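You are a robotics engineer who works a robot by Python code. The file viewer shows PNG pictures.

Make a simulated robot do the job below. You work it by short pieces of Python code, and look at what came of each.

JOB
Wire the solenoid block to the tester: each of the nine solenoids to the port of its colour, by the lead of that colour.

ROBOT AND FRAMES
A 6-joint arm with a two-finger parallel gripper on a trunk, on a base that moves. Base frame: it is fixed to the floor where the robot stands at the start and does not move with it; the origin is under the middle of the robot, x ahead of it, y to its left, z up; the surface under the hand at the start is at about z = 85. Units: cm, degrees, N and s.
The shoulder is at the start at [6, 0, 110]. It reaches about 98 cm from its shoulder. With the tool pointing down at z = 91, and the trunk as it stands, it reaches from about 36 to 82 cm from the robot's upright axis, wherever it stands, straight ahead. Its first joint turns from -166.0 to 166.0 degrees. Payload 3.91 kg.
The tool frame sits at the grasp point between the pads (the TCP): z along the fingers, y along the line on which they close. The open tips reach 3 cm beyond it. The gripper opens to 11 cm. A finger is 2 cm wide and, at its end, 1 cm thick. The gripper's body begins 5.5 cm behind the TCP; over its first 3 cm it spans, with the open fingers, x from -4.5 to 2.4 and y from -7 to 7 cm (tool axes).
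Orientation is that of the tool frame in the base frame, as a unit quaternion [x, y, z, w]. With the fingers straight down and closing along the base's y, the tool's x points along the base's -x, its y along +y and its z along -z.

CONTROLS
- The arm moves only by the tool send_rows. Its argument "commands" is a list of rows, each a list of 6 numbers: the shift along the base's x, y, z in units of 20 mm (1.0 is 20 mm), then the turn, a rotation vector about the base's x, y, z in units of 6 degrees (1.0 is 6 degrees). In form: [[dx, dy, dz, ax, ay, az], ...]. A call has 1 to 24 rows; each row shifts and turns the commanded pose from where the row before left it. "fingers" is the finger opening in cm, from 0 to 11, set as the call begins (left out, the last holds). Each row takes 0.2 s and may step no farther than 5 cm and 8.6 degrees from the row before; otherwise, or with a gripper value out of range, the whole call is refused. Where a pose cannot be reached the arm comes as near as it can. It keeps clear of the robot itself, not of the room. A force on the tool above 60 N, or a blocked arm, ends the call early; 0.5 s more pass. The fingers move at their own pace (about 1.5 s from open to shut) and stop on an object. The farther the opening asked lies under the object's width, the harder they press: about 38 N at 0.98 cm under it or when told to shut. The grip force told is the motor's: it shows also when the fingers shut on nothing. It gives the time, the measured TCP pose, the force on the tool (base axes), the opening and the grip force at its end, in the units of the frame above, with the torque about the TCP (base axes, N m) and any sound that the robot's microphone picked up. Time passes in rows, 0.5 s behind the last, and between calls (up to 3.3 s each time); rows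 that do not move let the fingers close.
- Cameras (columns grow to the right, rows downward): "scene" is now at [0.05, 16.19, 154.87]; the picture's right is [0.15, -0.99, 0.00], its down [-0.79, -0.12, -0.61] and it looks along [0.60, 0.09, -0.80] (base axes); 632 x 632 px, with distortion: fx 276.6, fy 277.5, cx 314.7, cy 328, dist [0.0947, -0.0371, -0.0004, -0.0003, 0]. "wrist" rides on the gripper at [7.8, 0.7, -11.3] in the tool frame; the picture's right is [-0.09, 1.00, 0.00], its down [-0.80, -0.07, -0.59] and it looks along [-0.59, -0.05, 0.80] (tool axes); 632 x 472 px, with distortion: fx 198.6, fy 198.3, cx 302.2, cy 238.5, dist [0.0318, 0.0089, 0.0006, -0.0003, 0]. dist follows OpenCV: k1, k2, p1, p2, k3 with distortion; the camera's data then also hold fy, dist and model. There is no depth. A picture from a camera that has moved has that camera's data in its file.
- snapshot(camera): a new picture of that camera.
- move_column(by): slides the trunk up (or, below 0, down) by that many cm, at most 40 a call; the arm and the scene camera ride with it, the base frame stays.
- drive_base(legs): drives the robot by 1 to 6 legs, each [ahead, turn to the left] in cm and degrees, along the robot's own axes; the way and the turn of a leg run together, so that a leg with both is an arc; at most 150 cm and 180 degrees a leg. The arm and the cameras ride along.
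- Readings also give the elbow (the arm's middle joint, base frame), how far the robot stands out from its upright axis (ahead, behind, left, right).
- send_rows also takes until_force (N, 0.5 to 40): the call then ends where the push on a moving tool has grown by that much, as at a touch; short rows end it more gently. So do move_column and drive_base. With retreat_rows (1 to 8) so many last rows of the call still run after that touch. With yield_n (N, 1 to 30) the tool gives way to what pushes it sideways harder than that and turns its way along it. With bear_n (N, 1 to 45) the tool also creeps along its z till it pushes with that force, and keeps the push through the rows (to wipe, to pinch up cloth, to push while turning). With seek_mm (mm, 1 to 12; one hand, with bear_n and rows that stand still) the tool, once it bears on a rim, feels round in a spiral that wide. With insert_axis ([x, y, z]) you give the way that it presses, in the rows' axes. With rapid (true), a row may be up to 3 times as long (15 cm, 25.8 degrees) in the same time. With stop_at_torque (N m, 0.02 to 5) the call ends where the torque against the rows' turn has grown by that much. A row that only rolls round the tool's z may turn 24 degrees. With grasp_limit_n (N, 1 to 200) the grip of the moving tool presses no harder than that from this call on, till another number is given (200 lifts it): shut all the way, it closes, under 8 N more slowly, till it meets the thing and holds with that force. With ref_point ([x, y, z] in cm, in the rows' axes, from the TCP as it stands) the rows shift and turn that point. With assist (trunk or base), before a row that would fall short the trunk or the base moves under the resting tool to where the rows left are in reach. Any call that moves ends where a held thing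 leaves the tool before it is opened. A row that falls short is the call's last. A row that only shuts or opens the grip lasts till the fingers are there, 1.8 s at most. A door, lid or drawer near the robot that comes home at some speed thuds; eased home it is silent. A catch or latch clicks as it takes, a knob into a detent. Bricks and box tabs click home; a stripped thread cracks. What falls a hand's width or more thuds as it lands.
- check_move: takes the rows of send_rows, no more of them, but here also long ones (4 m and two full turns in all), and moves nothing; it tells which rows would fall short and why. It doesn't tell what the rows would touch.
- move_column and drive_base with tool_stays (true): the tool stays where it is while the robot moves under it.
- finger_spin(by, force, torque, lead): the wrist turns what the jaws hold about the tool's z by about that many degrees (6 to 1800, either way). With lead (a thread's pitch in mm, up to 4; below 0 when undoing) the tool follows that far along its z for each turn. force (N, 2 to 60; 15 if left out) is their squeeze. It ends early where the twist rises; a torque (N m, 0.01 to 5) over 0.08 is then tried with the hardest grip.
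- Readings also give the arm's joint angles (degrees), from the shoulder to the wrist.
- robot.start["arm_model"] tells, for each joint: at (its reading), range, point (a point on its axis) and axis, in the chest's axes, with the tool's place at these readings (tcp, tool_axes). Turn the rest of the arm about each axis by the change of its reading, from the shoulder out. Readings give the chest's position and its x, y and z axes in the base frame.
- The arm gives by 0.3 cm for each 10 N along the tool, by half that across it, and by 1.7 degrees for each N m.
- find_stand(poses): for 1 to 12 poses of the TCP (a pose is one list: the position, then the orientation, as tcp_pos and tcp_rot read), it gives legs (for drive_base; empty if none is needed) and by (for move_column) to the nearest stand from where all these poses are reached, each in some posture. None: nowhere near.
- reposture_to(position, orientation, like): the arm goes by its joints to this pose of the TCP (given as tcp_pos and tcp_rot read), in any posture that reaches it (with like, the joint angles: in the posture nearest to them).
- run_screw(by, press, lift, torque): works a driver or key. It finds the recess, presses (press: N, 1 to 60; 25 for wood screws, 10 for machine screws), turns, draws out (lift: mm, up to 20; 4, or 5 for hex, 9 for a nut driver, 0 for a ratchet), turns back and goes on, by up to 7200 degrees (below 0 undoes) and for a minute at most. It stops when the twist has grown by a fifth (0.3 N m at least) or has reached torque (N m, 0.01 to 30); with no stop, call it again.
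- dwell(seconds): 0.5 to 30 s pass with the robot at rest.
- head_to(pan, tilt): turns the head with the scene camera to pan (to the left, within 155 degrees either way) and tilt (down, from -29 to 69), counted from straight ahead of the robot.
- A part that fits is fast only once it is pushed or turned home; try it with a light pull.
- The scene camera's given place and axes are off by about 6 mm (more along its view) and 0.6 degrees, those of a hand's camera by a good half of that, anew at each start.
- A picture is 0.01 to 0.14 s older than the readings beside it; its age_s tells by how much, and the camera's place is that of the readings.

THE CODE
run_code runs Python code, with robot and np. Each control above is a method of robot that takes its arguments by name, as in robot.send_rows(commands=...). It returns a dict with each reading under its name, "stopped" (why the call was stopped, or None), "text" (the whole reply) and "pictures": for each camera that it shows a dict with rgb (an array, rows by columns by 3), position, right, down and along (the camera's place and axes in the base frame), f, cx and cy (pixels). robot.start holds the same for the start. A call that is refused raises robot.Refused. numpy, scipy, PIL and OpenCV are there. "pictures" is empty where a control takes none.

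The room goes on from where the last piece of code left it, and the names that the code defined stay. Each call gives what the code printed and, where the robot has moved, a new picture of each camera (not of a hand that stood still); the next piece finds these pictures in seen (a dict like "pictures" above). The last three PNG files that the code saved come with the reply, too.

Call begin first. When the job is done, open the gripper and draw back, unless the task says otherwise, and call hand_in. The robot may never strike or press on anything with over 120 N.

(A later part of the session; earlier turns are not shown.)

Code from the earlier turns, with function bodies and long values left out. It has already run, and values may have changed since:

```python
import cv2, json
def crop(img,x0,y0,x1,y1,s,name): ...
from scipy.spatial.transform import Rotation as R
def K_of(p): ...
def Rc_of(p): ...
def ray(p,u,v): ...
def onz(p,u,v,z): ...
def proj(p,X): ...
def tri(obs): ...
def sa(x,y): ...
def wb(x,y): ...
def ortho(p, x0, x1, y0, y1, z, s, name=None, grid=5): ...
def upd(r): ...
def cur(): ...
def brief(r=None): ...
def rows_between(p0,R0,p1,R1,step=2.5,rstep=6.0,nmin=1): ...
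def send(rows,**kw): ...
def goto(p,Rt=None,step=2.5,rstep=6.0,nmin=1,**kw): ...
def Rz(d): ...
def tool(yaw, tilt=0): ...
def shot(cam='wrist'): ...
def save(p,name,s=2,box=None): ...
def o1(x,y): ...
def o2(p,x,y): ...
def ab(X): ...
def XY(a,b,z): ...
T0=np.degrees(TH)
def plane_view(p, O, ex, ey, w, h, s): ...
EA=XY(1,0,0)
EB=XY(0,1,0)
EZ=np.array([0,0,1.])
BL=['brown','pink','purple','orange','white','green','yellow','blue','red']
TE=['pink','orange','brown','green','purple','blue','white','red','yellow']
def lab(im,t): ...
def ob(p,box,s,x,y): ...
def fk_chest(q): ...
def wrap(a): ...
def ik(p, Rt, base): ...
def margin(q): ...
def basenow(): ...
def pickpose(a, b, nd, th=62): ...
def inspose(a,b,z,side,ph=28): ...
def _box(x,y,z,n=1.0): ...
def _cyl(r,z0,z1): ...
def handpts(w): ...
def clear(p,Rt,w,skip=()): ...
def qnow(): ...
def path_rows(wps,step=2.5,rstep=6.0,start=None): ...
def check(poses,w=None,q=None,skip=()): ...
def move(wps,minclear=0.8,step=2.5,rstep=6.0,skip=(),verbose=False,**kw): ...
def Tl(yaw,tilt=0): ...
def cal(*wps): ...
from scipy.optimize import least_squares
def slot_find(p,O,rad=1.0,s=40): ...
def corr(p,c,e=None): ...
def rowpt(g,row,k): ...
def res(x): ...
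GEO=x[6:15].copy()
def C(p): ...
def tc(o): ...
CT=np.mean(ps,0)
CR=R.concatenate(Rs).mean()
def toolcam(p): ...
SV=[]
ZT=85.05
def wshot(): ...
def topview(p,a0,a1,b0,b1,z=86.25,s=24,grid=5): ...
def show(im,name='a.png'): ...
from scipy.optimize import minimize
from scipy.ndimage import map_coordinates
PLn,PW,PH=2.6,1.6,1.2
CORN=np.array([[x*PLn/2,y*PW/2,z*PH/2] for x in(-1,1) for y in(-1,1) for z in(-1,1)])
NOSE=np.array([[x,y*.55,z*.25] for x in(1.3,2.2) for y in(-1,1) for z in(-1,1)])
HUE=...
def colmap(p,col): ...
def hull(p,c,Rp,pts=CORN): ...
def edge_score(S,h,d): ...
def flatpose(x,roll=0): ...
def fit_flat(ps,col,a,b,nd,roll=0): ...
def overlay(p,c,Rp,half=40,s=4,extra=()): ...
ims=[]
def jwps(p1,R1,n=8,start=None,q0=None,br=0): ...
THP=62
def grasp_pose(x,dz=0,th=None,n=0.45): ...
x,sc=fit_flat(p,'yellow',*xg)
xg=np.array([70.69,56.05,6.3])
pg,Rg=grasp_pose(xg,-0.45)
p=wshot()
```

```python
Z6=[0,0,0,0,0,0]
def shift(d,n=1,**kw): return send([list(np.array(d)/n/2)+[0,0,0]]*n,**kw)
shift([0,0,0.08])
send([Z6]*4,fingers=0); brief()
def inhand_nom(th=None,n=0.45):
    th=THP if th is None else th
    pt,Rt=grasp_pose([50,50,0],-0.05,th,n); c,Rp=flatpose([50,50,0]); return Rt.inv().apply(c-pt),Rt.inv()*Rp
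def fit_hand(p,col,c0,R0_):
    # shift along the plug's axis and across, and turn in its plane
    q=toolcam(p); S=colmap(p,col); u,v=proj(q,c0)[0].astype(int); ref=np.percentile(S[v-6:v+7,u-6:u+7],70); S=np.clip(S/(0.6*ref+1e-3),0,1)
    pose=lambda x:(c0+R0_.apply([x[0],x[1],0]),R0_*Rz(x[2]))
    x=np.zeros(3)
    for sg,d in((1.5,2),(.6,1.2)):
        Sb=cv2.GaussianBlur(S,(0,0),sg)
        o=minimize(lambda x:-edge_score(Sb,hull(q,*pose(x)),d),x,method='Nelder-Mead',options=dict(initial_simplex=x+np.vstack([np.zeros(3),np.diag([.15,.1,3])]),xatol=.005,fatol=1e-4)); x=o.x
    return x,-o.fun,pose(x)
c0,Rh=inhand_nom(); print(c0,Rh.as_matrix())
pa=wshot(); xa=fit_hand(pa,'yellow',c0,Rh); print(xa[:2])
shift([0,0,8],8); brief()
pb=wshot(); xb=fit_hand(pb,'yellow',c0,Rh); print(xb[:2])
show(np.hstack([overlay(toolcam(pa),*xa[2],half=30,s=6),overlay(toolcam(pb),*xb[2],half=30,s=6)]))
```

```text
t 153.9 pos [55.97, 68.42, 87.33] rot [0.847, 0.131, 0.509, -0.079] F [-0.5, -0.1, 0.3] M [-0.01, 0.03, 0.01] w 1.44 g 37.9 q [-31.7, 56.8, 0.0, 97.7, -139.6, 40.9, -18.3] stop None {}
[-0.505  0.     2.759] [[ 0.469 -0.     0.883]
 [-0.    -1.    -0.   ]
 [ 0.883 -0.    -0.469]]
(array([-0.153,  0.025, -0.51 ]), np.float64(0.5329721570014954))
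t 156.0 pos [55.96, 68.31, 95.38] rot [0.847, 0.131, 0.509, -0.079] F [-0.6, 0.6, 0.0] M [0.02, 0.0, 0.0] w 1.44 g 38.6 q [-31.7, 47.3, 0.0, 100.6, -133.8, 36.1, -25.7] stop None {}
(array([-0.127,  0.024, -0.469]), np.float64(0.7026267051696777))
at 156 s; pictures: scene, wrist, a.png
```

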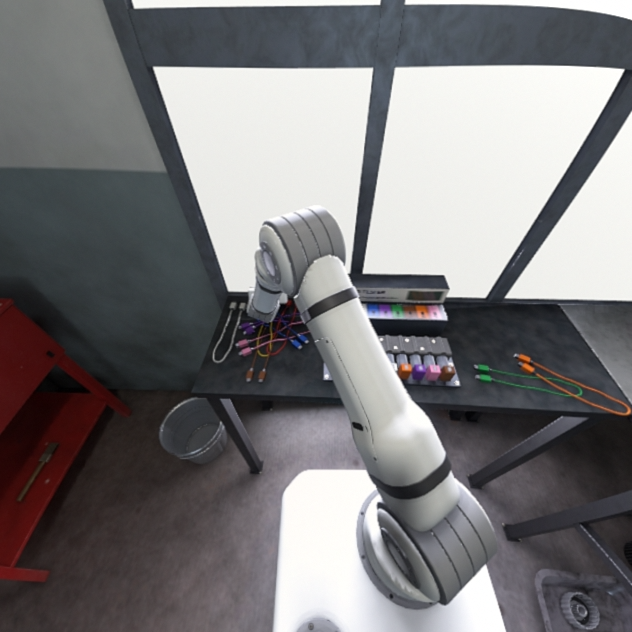

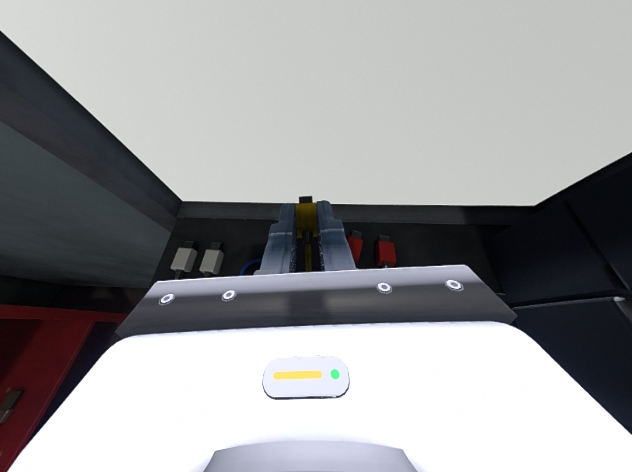

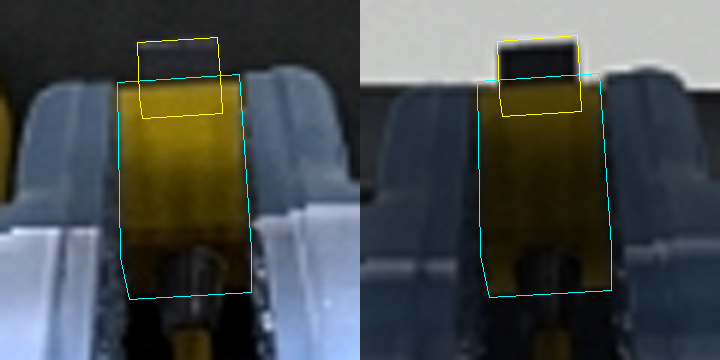

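```python
HELD=dict(col='yellow',c=c0+Rh.apply([xb[0][0],0,0]),R=Rh)
def sockpos(row,col): return rowpt(GEO,row,(BL,TE)[row].index(col))
def ins_pose(S,h,side,da=0,db=0):
    # h: height of the nose tip over the socket face; side +1: hand leans to +b
    z=side*EB; x=-EZ; Rp=R.from_matrix(np.stack([x,np.cross(z,x),z],1)); Rt=Rp*HELD['R'].inv()
    c=np.array(S)+EZ*(h+2.17)+EA*da+EB*db
    return c-Rt.apply(HELD['c']),Rt
def sview(name='b.png',box=None,s=3):
    c=shot('scene')
    if box is None:
        uv=proj(c,[XY(37,76,85),XY(76,76,105),XY(76,-5,105),XY(37,-5,85)]); box=(int(uv[:,0].min()),int(uv[:,1].min()),int(uv[:,0].max()),int(uv[:,1].max()))
    x0,y0,x1,y1=box; im=cv2.resize(c['rgb'][y0:y1,x0:x1],None,fx=s,fy=s,interpolation=cv2.INTER_CUBIC)
    im=(255*(im/255.)**0.75).astype(np.uint8); show(im,name); return c
move([(XY(60,53,102),None)],verbose=True)
move(jwps(*ins_pose(XY(58,46,92.2),8,-1),n=12),verbose=True,rstep=5); brief()
sview(s=4);p=wshot(); print(fit_hand(p,'yellow',HELD['c'],HELD['R'])[:2])
```

```text
{'ok': True, 'margin': 29, 'jump': 4, 'clear': (5.95, 'fing', 'wall'), 'q': array([ -35.,   32.,  118., -132.,   39.,  -25.])}
{'ok': True, 'margin': 30, 'jump': 7, 'clear': (10.28, 'body', 'panel'), 'q': array([ -10.,   29.,  100.,   37.,   50., -101.])}
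t 166.2 pos [48.31, 54.85, 104.51] rot [0.75, -0.616, -0.187, -0.154] F [-0.6, -1.4, -1.0] M [0.01, -0.03, -0.01] w 1.44 g 38.1 q [-9.7, 29.5, 0.0, 99.5, 36.5, 50.4, -100.5] stop None {}
(array([-0.056,  0.049,  0.067]), np.float64(0.6745530962944031))
at 166 s; pictures: scene, wrist, b.png
```

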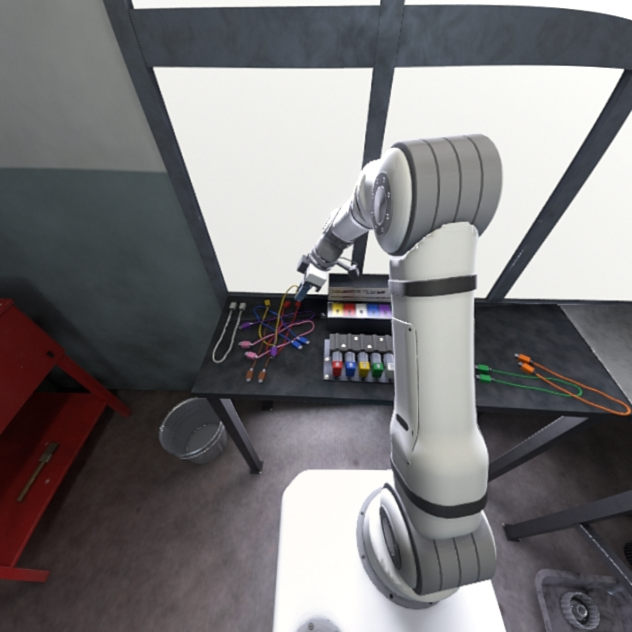

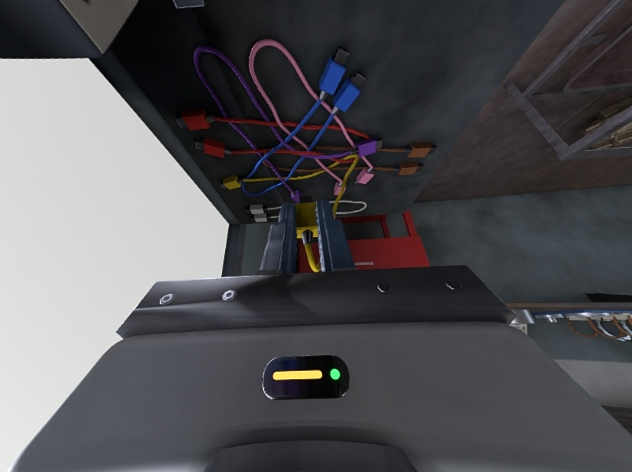

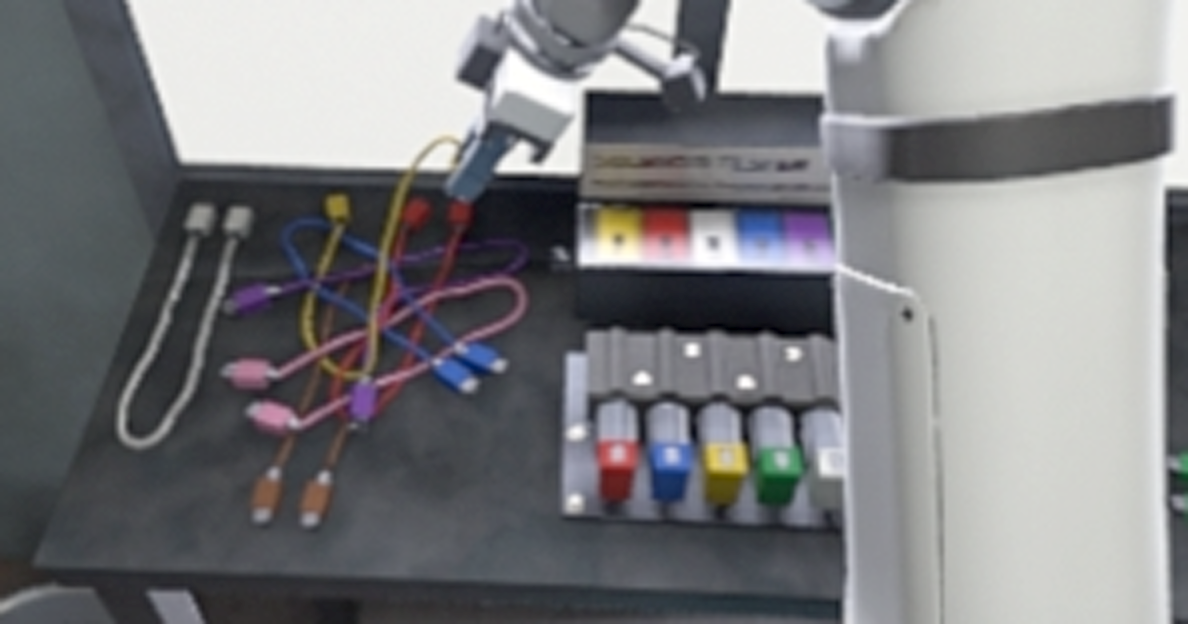

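```python
def wview(p,name='a.png',box=(150,20,470,240),s=3,gam=0.7):
    x0,y0,x1,y1=box; im=cv2.resize(p['rgb'][y0:y1,x0:x1],None,fx=s,fy=s,interpolation=cv2.INTER_CUBIC)
    im=(255*(im/255.)**gam).astype(np.uint8)
    if name: show(im,name)
    return im
wview(p,box=(170,30,450,230),s=4);
```

```text
at 166 s; pictures: a.png
```

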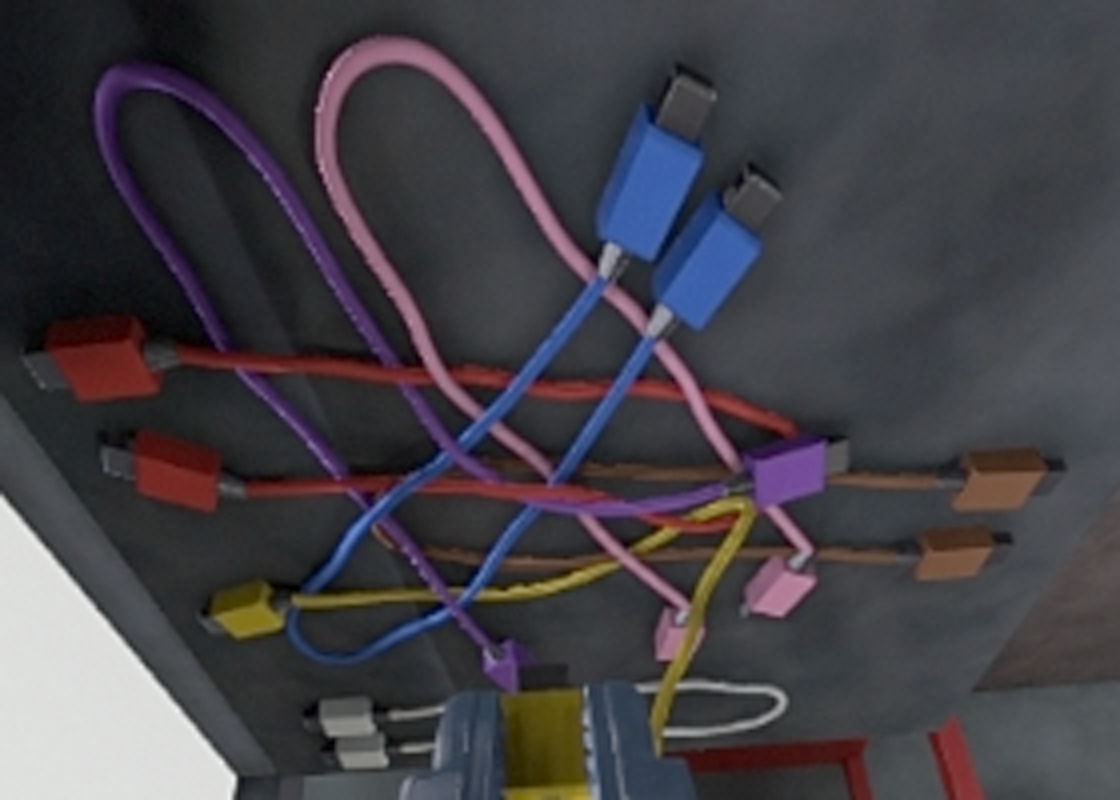

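```python
move([(XY(57,55,112),Tl(90,5))],step=1.0,rstep=3); p1_=wshot()
move([(XY(58,56,120),None)],step=1.0); p2_=wshot(); brief()
show(np.vstack([wview(p1_,None,(170,70,450,230),3),wview(p2_,None,(200,90,410,230),4)]))
sview(s=4,box=(190,200,380,400));
```

```text
t 171.7 pos [45.7, 66.61, 119.76] rot [0.775, -0.631, -0.033, -0.03] F [0.1, 0.4, 0.1] M [-0.03, 0.0, 0.01] w 1.5 g 37.9 q [-28.0, 31.7, 0.0, 66.9, 4.3, 78.7, -59.9] stop None {}
at 172 s; pictures: scene, wrist, a.png, b.png
```

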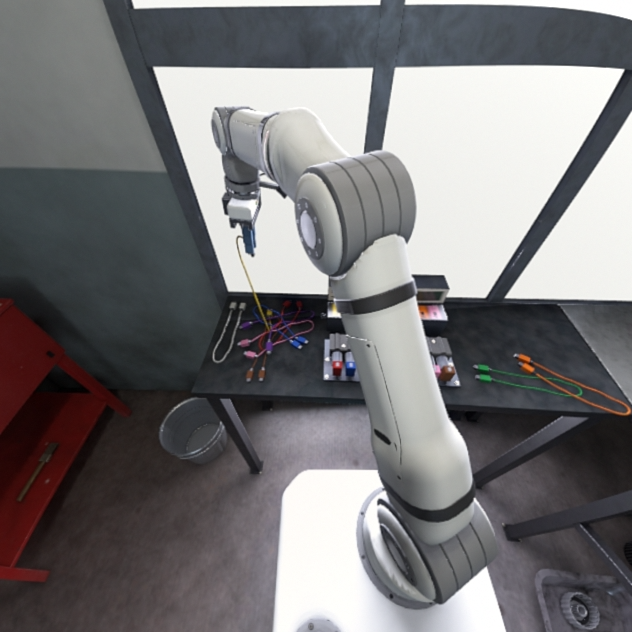

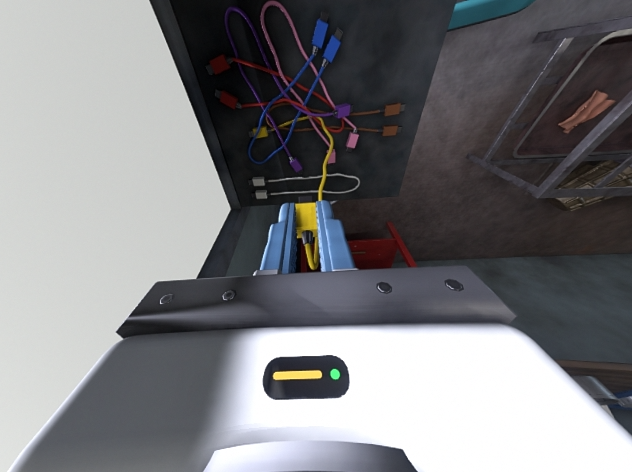

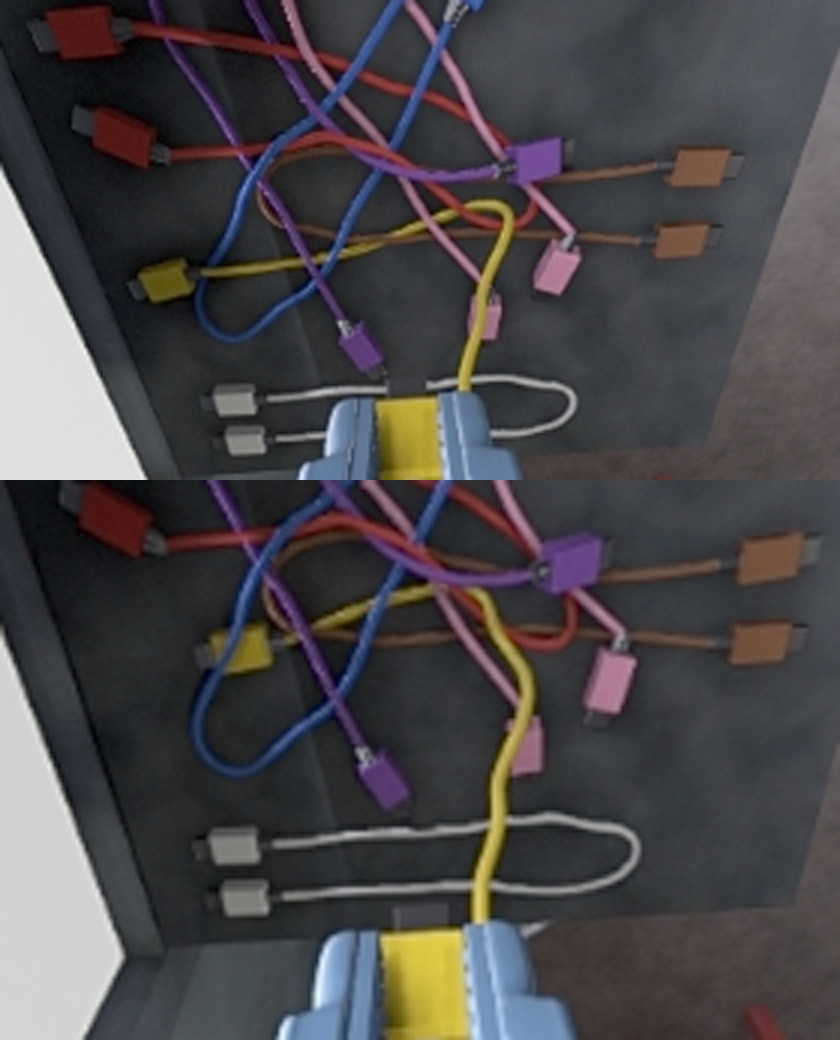

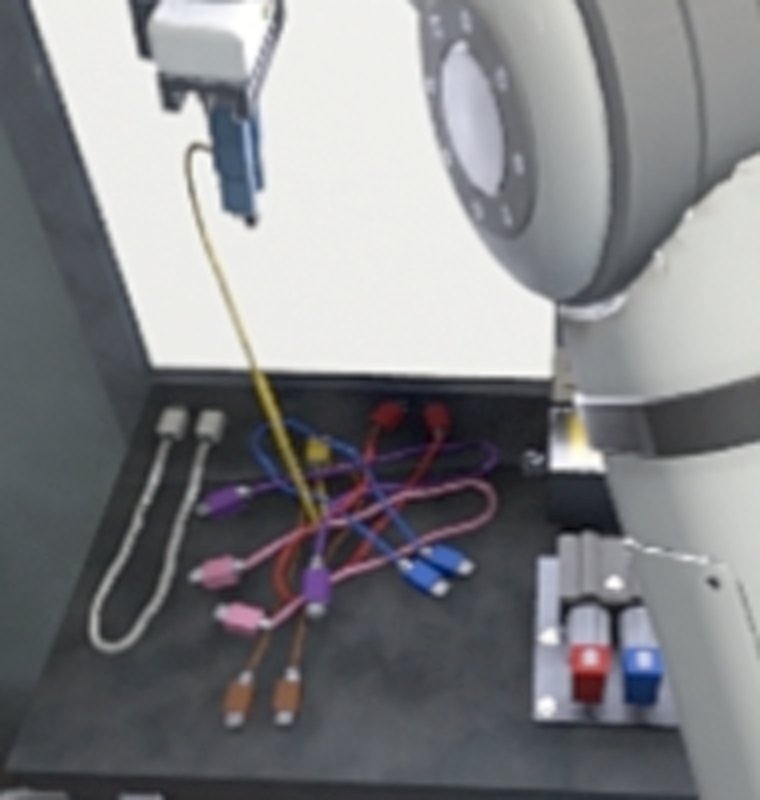

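```python
move([(XY(58,55,127),None)],step=1.0); p1_=wshot()
move([(XY(58,54,134),None)],step=1.0); p2_=wshot(); brief()
show(np.vstack([wview(p1_,None,(200,60,410,210),4),wview(p2_,None,(200,60,410,210),4)]))
sview(s=4,box=(190,160,380,400));
```

```text
t 175.9 pos [45.96, 64.37, 133.91] rot [0.775, -0.631, -0.034, -0.029] F [0.4, 0.1, -0.1] M [-0.03, 0.0, 0.06] w 1.5 g 38.2 q [-26.4, 33.9, 0.0, 40.9, 4.5, 102.5, -59.6] stop None {}
at 177 s; pictures: scene, wrist, a.png, b.png
```

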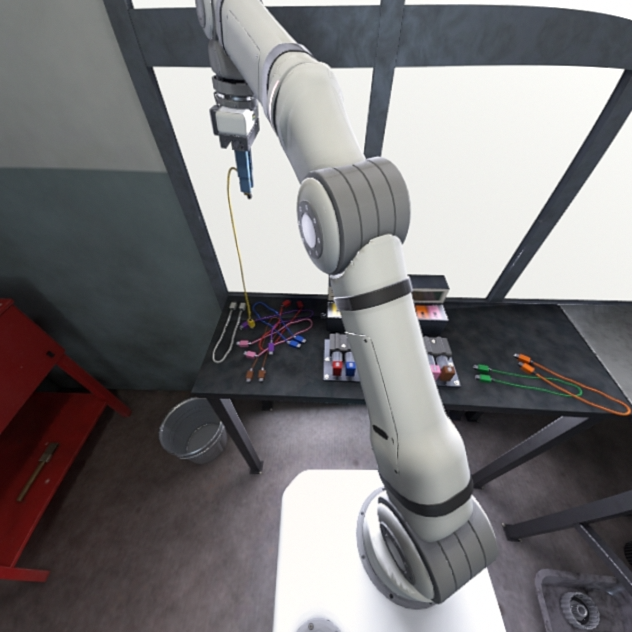

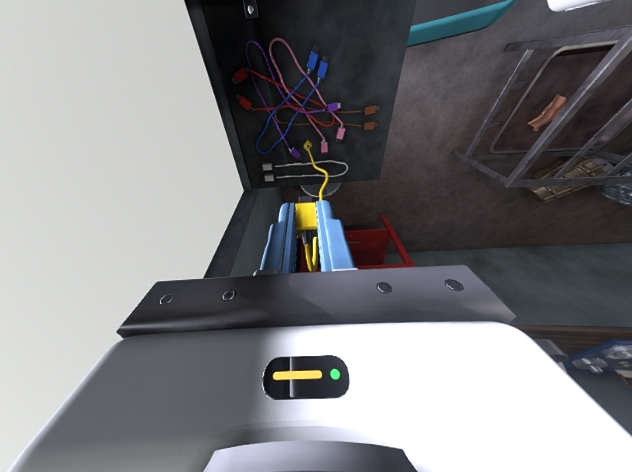

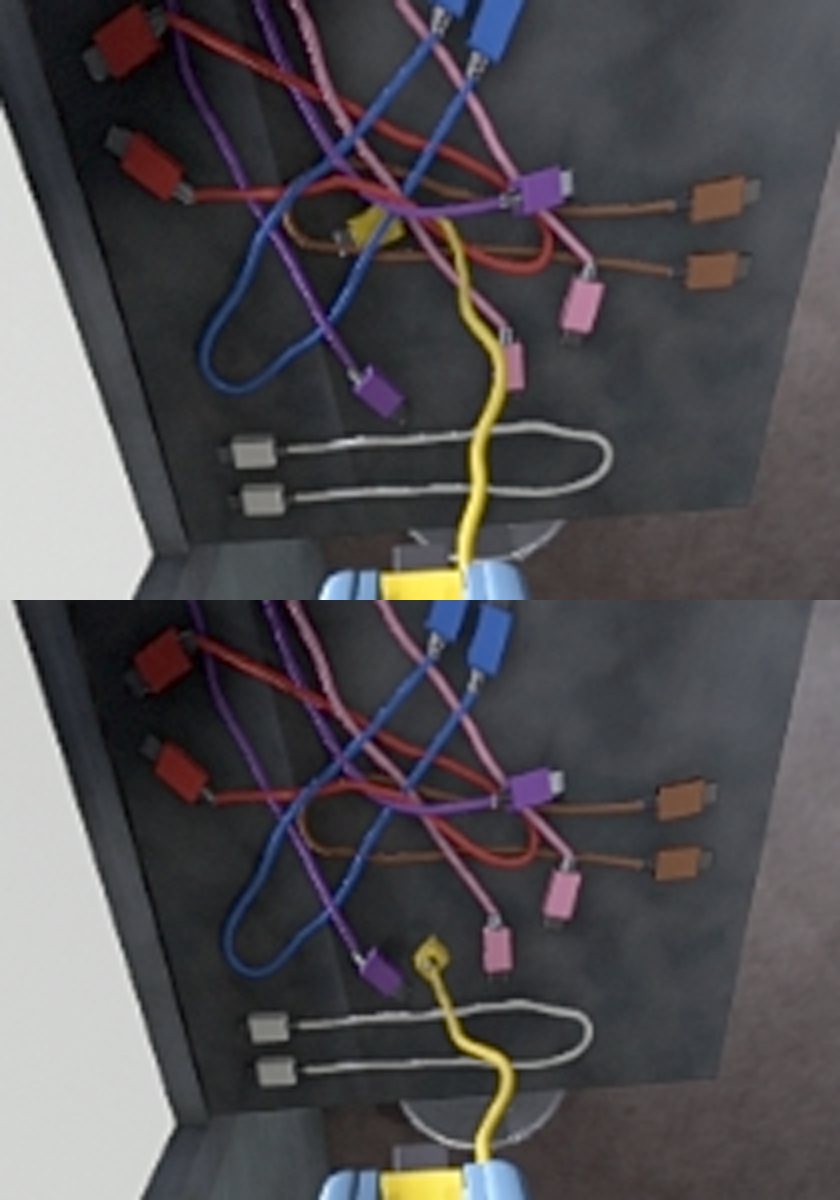

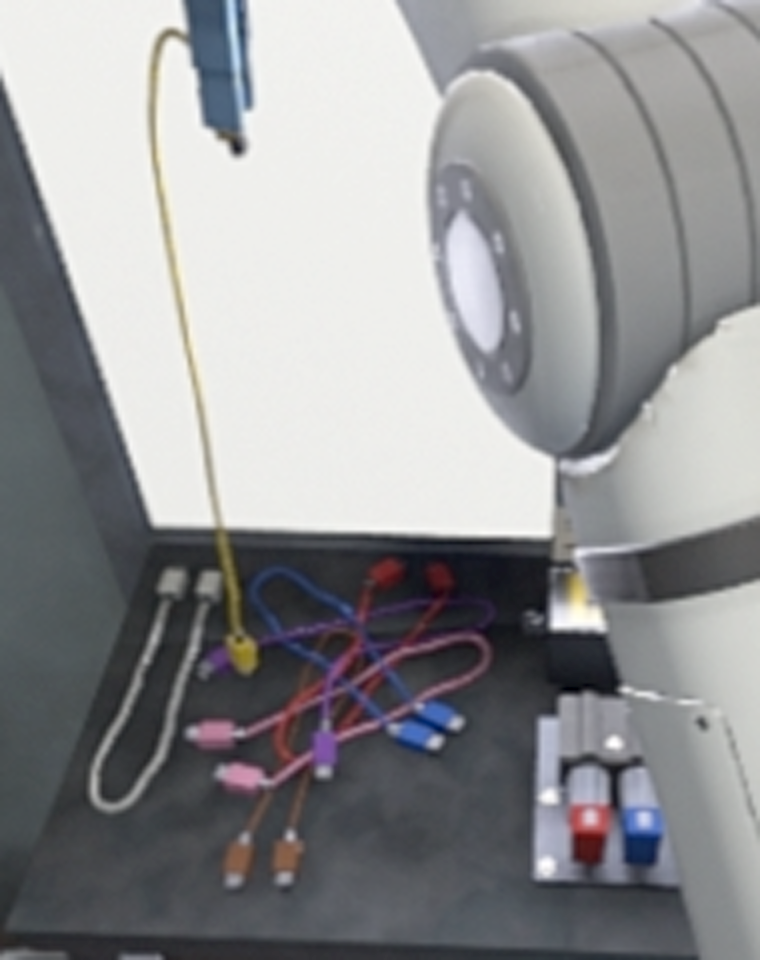

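```python
def colblob(p,col,X0,rad=30,k=3):
    S=colmap(p,col); u,v=proj(p,X0)[0]; yy,xx=np.mgrid[:S.shape[0],:S.shape[1]]
    B=cv2.GaussianBlur(S,(0,0),k*.7)*(((xx-u)**2+(yy-v)**2)<rad**2); j=np.unravel_index(B.argmax(),B.shape); return j[1],j[0]
move([(XY(57,53,137),None)],step=1.0)
move([(XY(42,40,137),Tl(90,12))],step=0.8,rstep=2); upd(robot.dwell(seconds=2)); brief()
p=wshot(); c=sview(s=4,box=(220,160,400,420)); wview(p,box=(220,60,400,280),s=4)
print(fit_hand(p,'yellow',HELD['c'],HELD['R'])[:2])
```

```text
t 188.4 pos [33.02, 47.8, 136.99] rot [0.771, -0.629, -0.08, -0.068] F [0.3, -0.5, 0.0] M [-0.01, -0.01, 0.02] w 1.5 g 38.5 q [-17.3, -2.1, 0.0, 87.2, 11.2, 90.6, -69.2] stop None {}
(array([-0.047,  0.082, -0.079]), np.float64(0.5683271288871765))
at 189 s; pictures: scene, wrist, b.png, a.png
```

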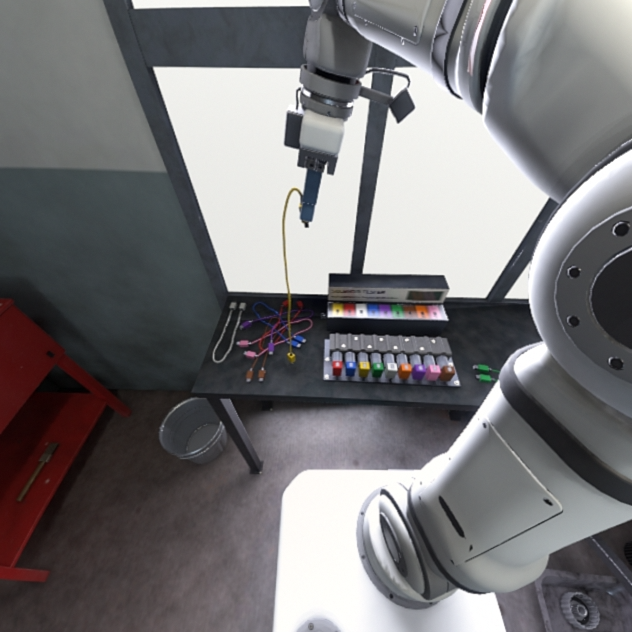

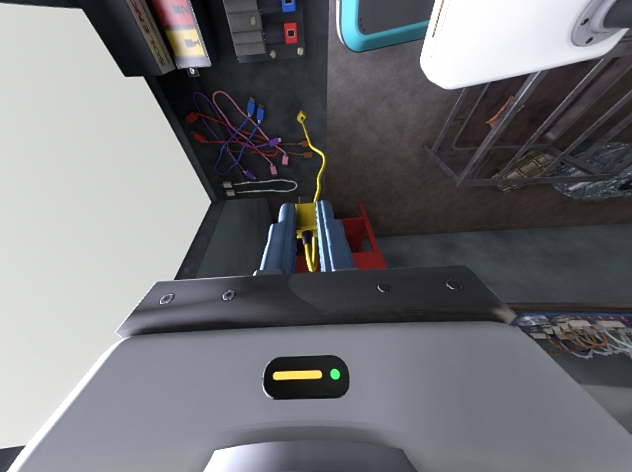

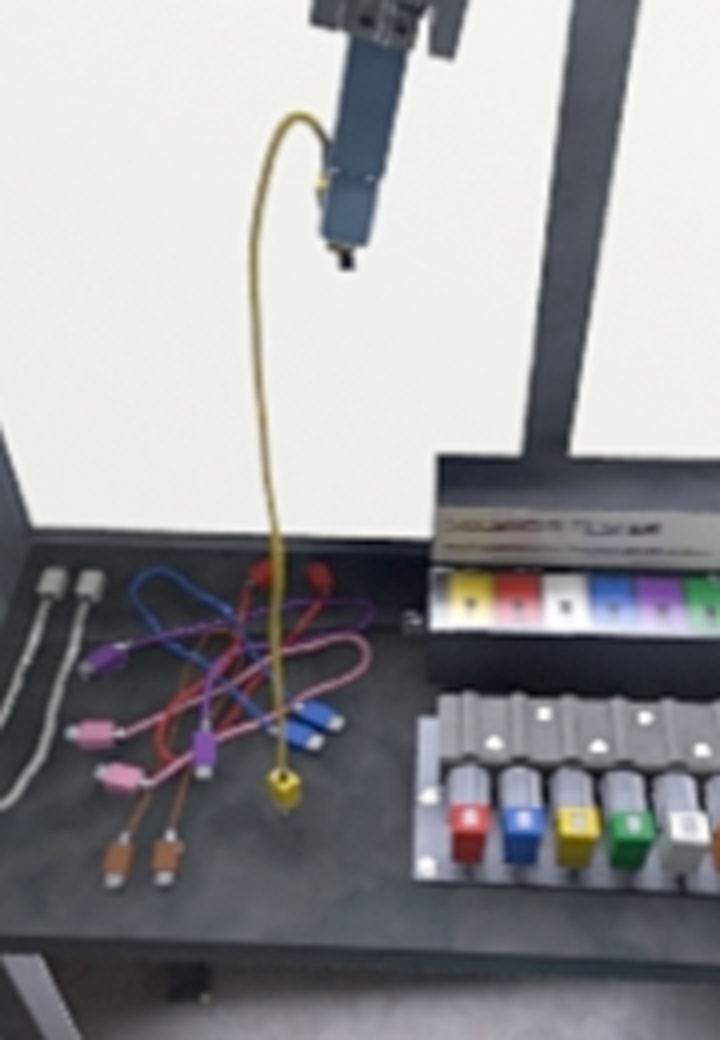

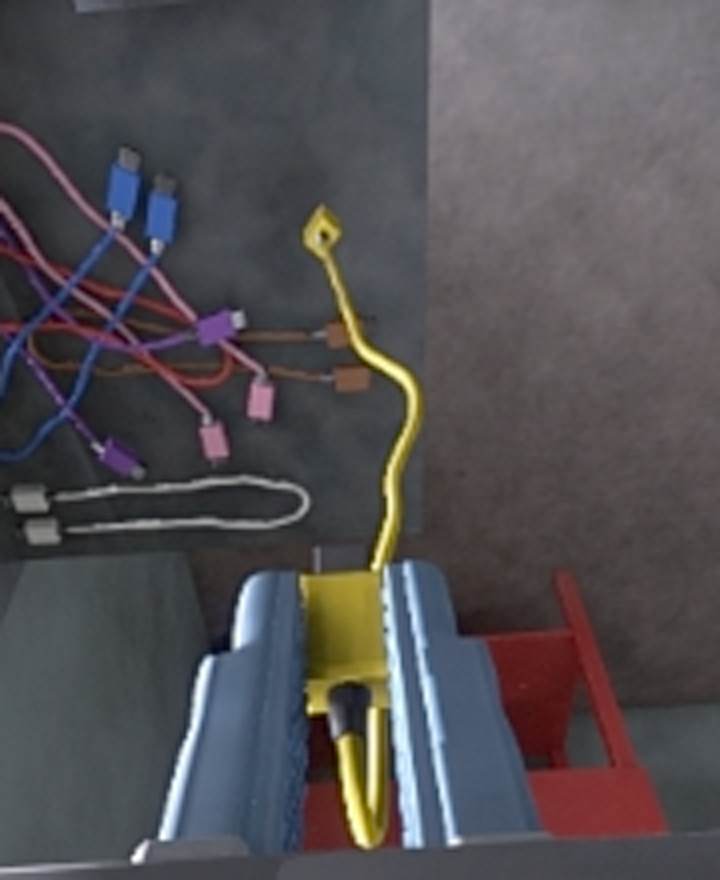

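```python
X,e=tri([ob(p,(220,60),4,322,230),ob(c,(220,160),4,285,790)]); print(ab(X),e)
def sidecheck(c,s=50):
    pt,Rt=c['tcp'],c['R']; cw=pt+Rt.apply(HELD['c']); Rw=Rt*HELD['R']
    ex=Rt.apply([1,0,0]); ey=-Rt.apply([0,0,1]); O=pt+Rt.apply([0,0,2]); im=plane_view(c,O,ex,ey,8,8,s); im=(255*(im/255.)**0.7).astype(np.uint8)
    def draw(X,col):
        uv=proj(c,X); Q=[]
        for u,v in uv:
            o,d=ray(c,u,v); n=np.cross(ex,ey); Y=o+d*((O-o)@n)/(d@n); Q.append([((Y-O)@ex+4)*s,(4-(Y-O)@ey)*s])
        cv2.polylines(im,[cv2.convexHull(np.array(Q).astype(np.int32))],True,col,1)
    draw(cw+Rw.apply(CORN),(0,255,255)); draw(cw+Rw.apply(NOSE),(255,255,0))
    for sg in(1,-1): draw(pt+Rt.apply(_box((-1,1),(sg*.8,sg*1.8),(0,3),5)),(255,0,0))
    return im
show(sidecheck(c))
```

```text
[42.58  45.94  95.649] [0.03529292781866413, 0.0352929278186545]
at 189 s; pictures: a.png
```

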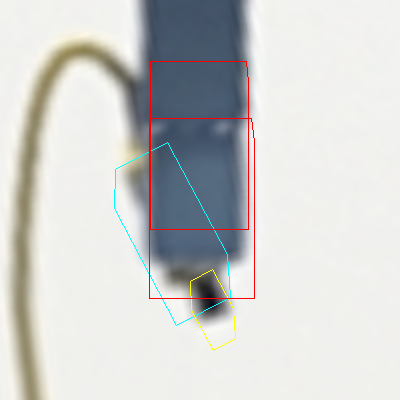

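```python
move([(XY(41.5,39.5,128.5),None)],step=1.0)
move([(XY(41.5+9,39.5+10,115),None)],step=1.0,rstep=3)
p1_=wshot()
S=sockpos(1,'yellow')
move([ins_pose(XY(58,40,92.2),8,-1),ins_pose(S,4,-1)],step=1.2,rstep=3,verbose=True)
move([ins_pose(S,1.0,-1)],step=1.0,verbose=True); brief()
def slotpoly(S): return np.array([S+EA*x*.65+EB*y*.36 for x,y in((1,1),(1,-1),(-1,-1),(-1,1))])
def heldworld(p): return p['tcp']+p['R'].apply(HELD['c']),p['R']*HELD['R']
p=wshot(); print(fit_hand(p,'yellow',HELD['c'],HELD['R'])[:2]); show(overlay(p,*heldworld(p),half=40,s=6,extra=[slotpoly(S)])); sview(s=4,box=(190,240,400,400));
```

```text
{'ok': True, 'margin': 44, 'jump': 3, 'clear': (2.24, 'fing', 'panel'), 'q': array([   3.,   36.,   94.,   35.,   55., -112.])}
{'ok': True, 'margin': 52, 'jump': 1, 'clear': (1.8, 'fing', 'panel'), 'q': array([   3.,   39.,   95.,   37.,   52., -115.])}
t 204.0 pos [54.93, 43.76, 97.56] rot [0.75, -0.615, -0.188, -0.155] F [-0.6, -0.7, -0.2] M [0.0, -0.04, 0.01] w 1.5 g 38.6 q [3.4, 38.9, 0.0, 95.6, 36.8, 51.9, -115.0] stop None {}
(array([ 0.005,  0.049, -0.013]), np.float64(0.5537192225456238))
at 204 s; pictures: scene, wrist, a.png, b.png
```

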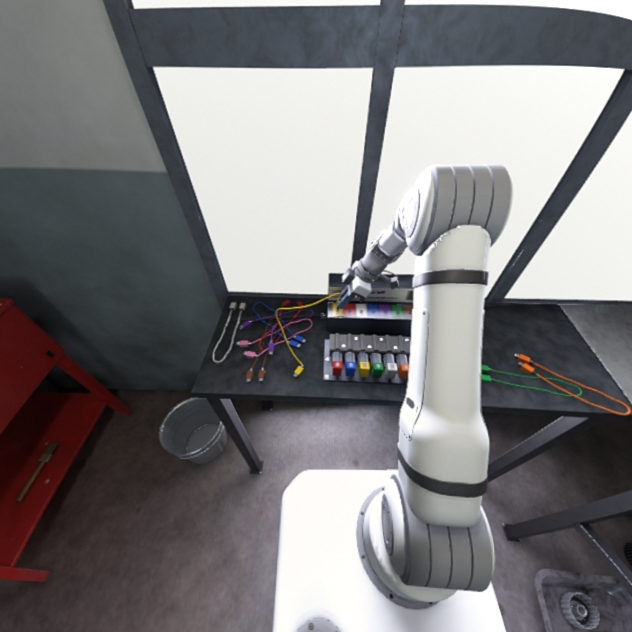

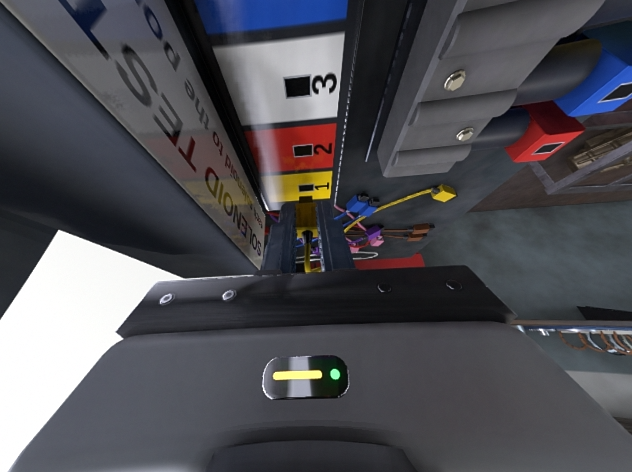

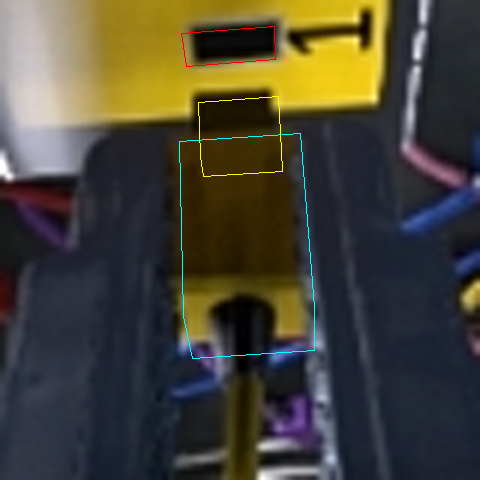

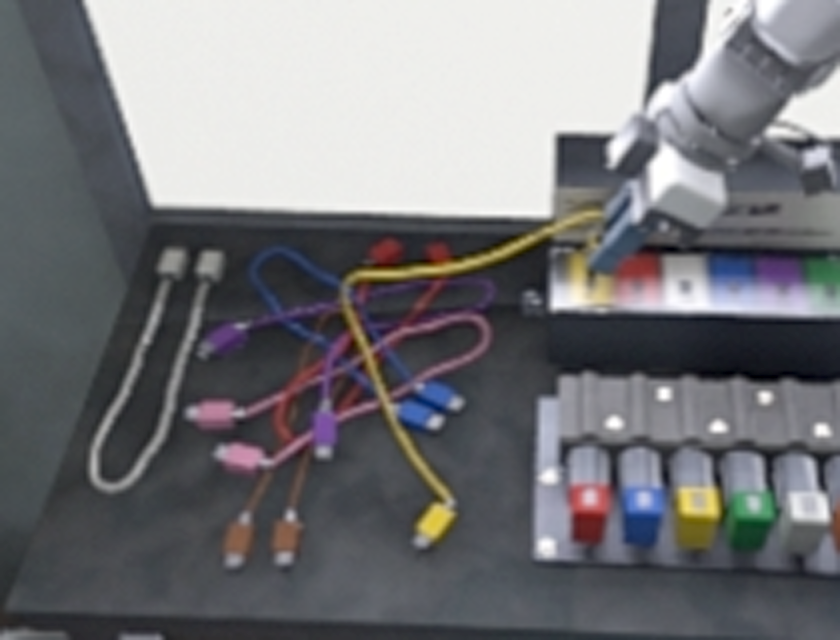

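```python
def noseh(S):
    pt,Rt=cur(); c=pt+Rt.apply(HELD['c']); n=(Rt*HELD['R']).apply([2.17,0,0]); return ab(c+n-S)
for k in (6,7,8):
    f=slot_find(p,rowpt(GEO,1,k),rad=.5); print(k,None if f is None else (ab(f[0]-rowpt(GEO,1,k)),f[1]))
print(noseh(S))
move([ins_pose(S,0.5,-1,da=-0.1)],minclear=0); print(noseh(S))
r=shift([0,0,-1.4],14,until_force=4); brief(); print(noseh(S))
p=wshot(); show(overlay(p,*heldworld(p),half=40,s=6,extra=[slotpoly(S)]))
```

```text
6 (array([-0.064, -0.061,  0.   ]), 0.8646773099899292)
7 (array([-0.067, -0.078,  0.   ]), 0.8985278010368347)
8 (array([-0.059, -0.087,  0.   ]), 0.9288127422332764)
[-0.085  0.055  1.117]
[-0.018 -0.17   0.204]
STOPPED: stopped in row 8: the force on the tool changed by as much as was asked; the commanded pose now lies on the row's line, as far along as the tool got
t 206.7 pos [55.12, 43.7, 96.36] rot [0.75, -0.615, -0.191, -0.15] F [-0.6, 0.0, 0.3] M [0.02, 0.03, 0.04] w 1.5 g 38.0 q [3.4, 40.2, 0.0, 95.1, 36.9, 51.7, -115.2] stop stopped in row 8: the force on the tool changed by as much as was asked; the commanded pose now lies on the row's line, as far along as the tool got {}
[ 0.037 -0.049 -0.086]
at 207 s; pictures: scene, wrist, a.png
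```

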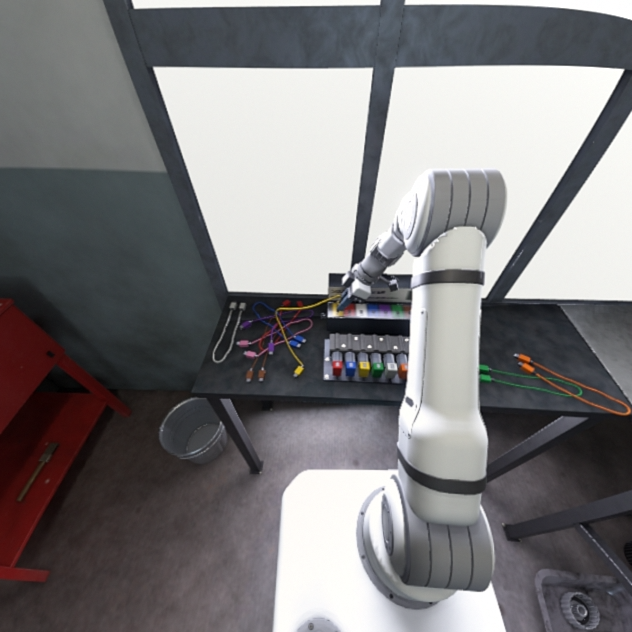

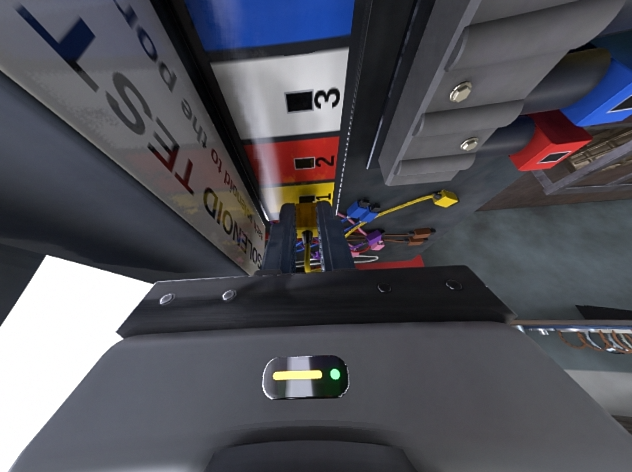

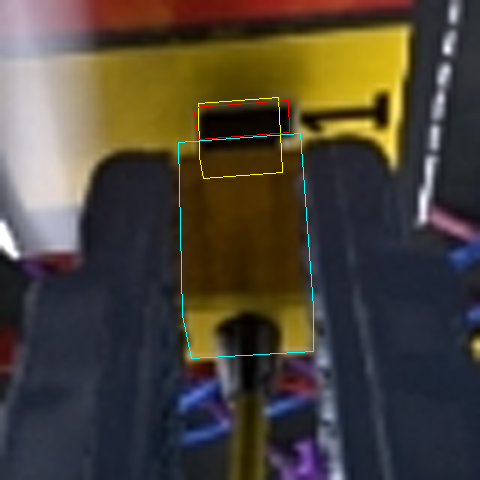

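```python
def tcp_from_cam(q):
    Rt=R.from_matrix(Rc_of(q).T)*CR.inv(); return q['position']-Rt.apply(CT),Rt
print(tcp_from_cam(p)[0],p['tcp'])
for i in range(4):
    r=upd(robot.dwell(seconds=0.5)); q=wshot(); print(r['tcp_pos'],r['tcp_rot'],r['wrist_force'],tcp_from_cam(q)[0],q['position'],r['joint angles'], fit_hand(q,'yellow',HELD['c'],HELD['R'])[0])
```

```text
[55.118 43.704 96.435] [55.12 43.7  96.36]
[55.12, 43.7, 96.36] [0.75, -0.615, -0.191, -0.15] [-0.8, -0.4, 1.6] [55.117 43.705 96.438] [ 57.145  32.195 102.517] [3.4, 40.2, 0.0, 95.1, 36.9, 51.7, -115.2] [-0.024  0.056  0.386]
[55.12, 43.7, 96.36] [0.75, -0.615, -0.191, -0.15] [-1.1, -0.1, 0.8] [55.117 43.706 96.439] [ 57.145  32.195 102.517] [3.4, 40.2, 0.0, 95.1, 36.9, 51.7, -115.2] [-0.038  0.066  0.875]
[55.13, 43.7, 96.36] [0.75, -0.615, -0.191, -0.15] [-0.6, 0.8, 0.6] [55.117 43.705 96.438] [ 57.145  32.195 102.517] [3.4, 40.2, 0.0, 95.1, 36.9, 51.7, -115.2] [-0.025  0.058  0.436]
[55.13, 43.7, 96.37] [0.75, -0.615, -0.191, -0.15] [-1.2, 0.6, 0.5] [55.119 43.706 96.439] [ 57.145  32.195 102.517] [3.4, 40.2, 0.0, 95.1, 36.9, 51.7, -115.3] [-0.01   0.052  0.277]
at 209 s; pictures: scene, wrist
```

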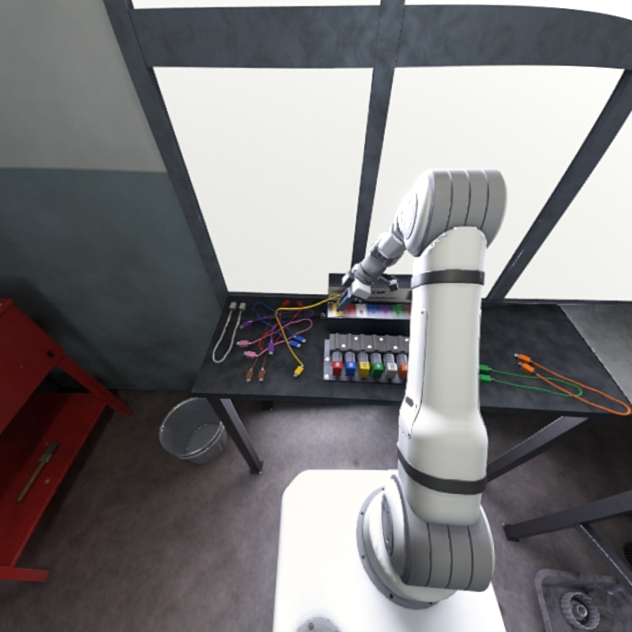

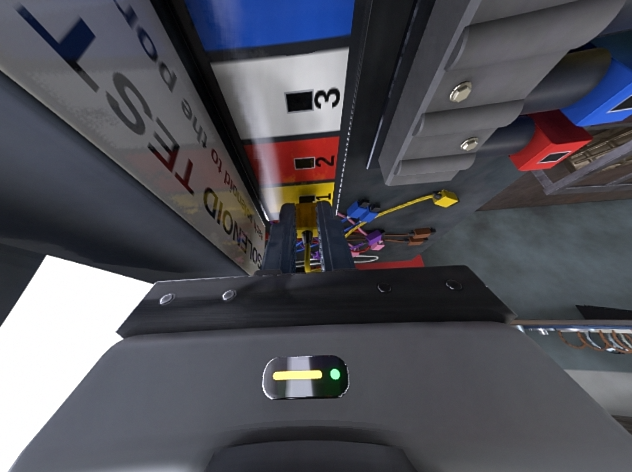

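```python
def locate(p,used=(),verbose=False):
    ob_=[]
    for row in (0,1):
        for k in range(9):
            if (row,k) in used: continue
            O=rowpt(GEO,row,k); uv=proj(p,O)[0]
            if not(8<uv[0]<624 and 8<uv[1]<192) or np.linalg.norm(O-p['position'])>30: continue
            f=slot_find(p,O,rad=.45)
            if f and f[1]>0.75: ob_.append((O,proj(p,f[0])[0],row,k))
    def mk(e):
        q=dict(p); Re=R.from_rotvec(np.radians(e[3:])).as_matrix(); q['position']=p['position']+e[:3]; q['right'],q['down'],q['along']=Rc_of(p)@Re.T; return q
    if not ob_: return p,0
    f=lambda e:np.r_[np.concatenate([(proj(mk(e),O)[0]-uv)/0.25 for O,uv,_,_ in ob_]),e/[.07,.07,.07,.15,.15,.15]]
    o=least_squares(f,np.zeros(6),loss='soft_l1')
    if verbose: print([(r_,k) for _,_,r_,k in ob_],o.x,np.abs(o.fun[:-6]).max()*.25)
    return mk(o.x),len(ob_)
USED=set()
def nose_vis(S,verbose=False):
    p=wshot(); q,n=locate(p,USED,verbose); x,sc,(ch,Rh_)=fit_hand(p,HELD['col'],HELD['c'],HELD['R'])
    pt,Rt=tcp_from_cam(q); q['tcp'],q['R']=pt,Rt
    tip=pt+Rt.apply(HELD['c']+HELD['R'].apply([2.17+x[0],x[1],0]))
    return ab(tip-S),x,n,q
d,x,n,q=nose_vis(S,True); print(d,x,n)
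shift([0,0,0.3],2)
d,x,n,q=nose_vis(S,True); print(d,x,n)
shift(-EA*d[0]-EB*d[1],2)
d,x,n,q=nose_vis(S,True); print(d,x,n)
im1=overlay(q,*heldworld(q),half=30,s=8,extra=[slotpoly(S)])
r=shift([0,0,-1.2],24,until_force=4); brief()
d,x,n,q=nose_vis(S,True); print(d,x,n)
show(np.hstack([im1,overlay(q,*heldworld(q),half=30,s=8,extra=[slotpoly(S)])]))
```

```text
[(0, 8), (1, 6), (1, 7)] [ 0.04  -0.014 -0.068 -0.028 -0.033 -0.091] 0.202915832074666
[ 0.175 -0.074 -0.062] [-0.022  0.071  1.095] 3
[(0, 8), (1, 6), (1, 7)] [ 0.031 -0.06  -0.015 -0.036 -0.053  0.041] 0.08418250261087223
[ 0.214 -0.067  0.159] [-0.012  0.067  0.771] 3
[(0, 8), (1, 6), (1, 7)] [ 0.024 -0.063  0.007 -0.01   0.001  0.004] 0.08805748055434037
[-0.012 -0.058  0.167] [-0.026  0.069  1.044] 3
STOPPED: stopped in row 13: the force on the tool changed by as much as was asked; the commanded pose now lies on the row's line, as far along as the tool got
t 213.8 pos [54.99, 43.63, 96.21] rot [0.75, -0.616, -0.189, -0.151] F [0.0, 0.0, 0.0] M [-0.01, -0.04, -0.01] w 1.5 g 37.5 q [3.4, 40.1, 0.0, 95.6, 37.0, 51.3, -115.5] stop stopped in row 13: the force on the tool changed by as much as was asked; the commanded pose now lies on the row's line, as far along as the tool got {}
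[(0, 8), (1, 6), (1, 7)] [ 0.016 -0.006 -0.001  0.033 -0.055 -0.047] 0.1688617972765769
[ 0.012 -0.042 -0.249] [-0.037  0.069  1.235] 3
at 214 s; pictures: scene, wrist, a.png
```

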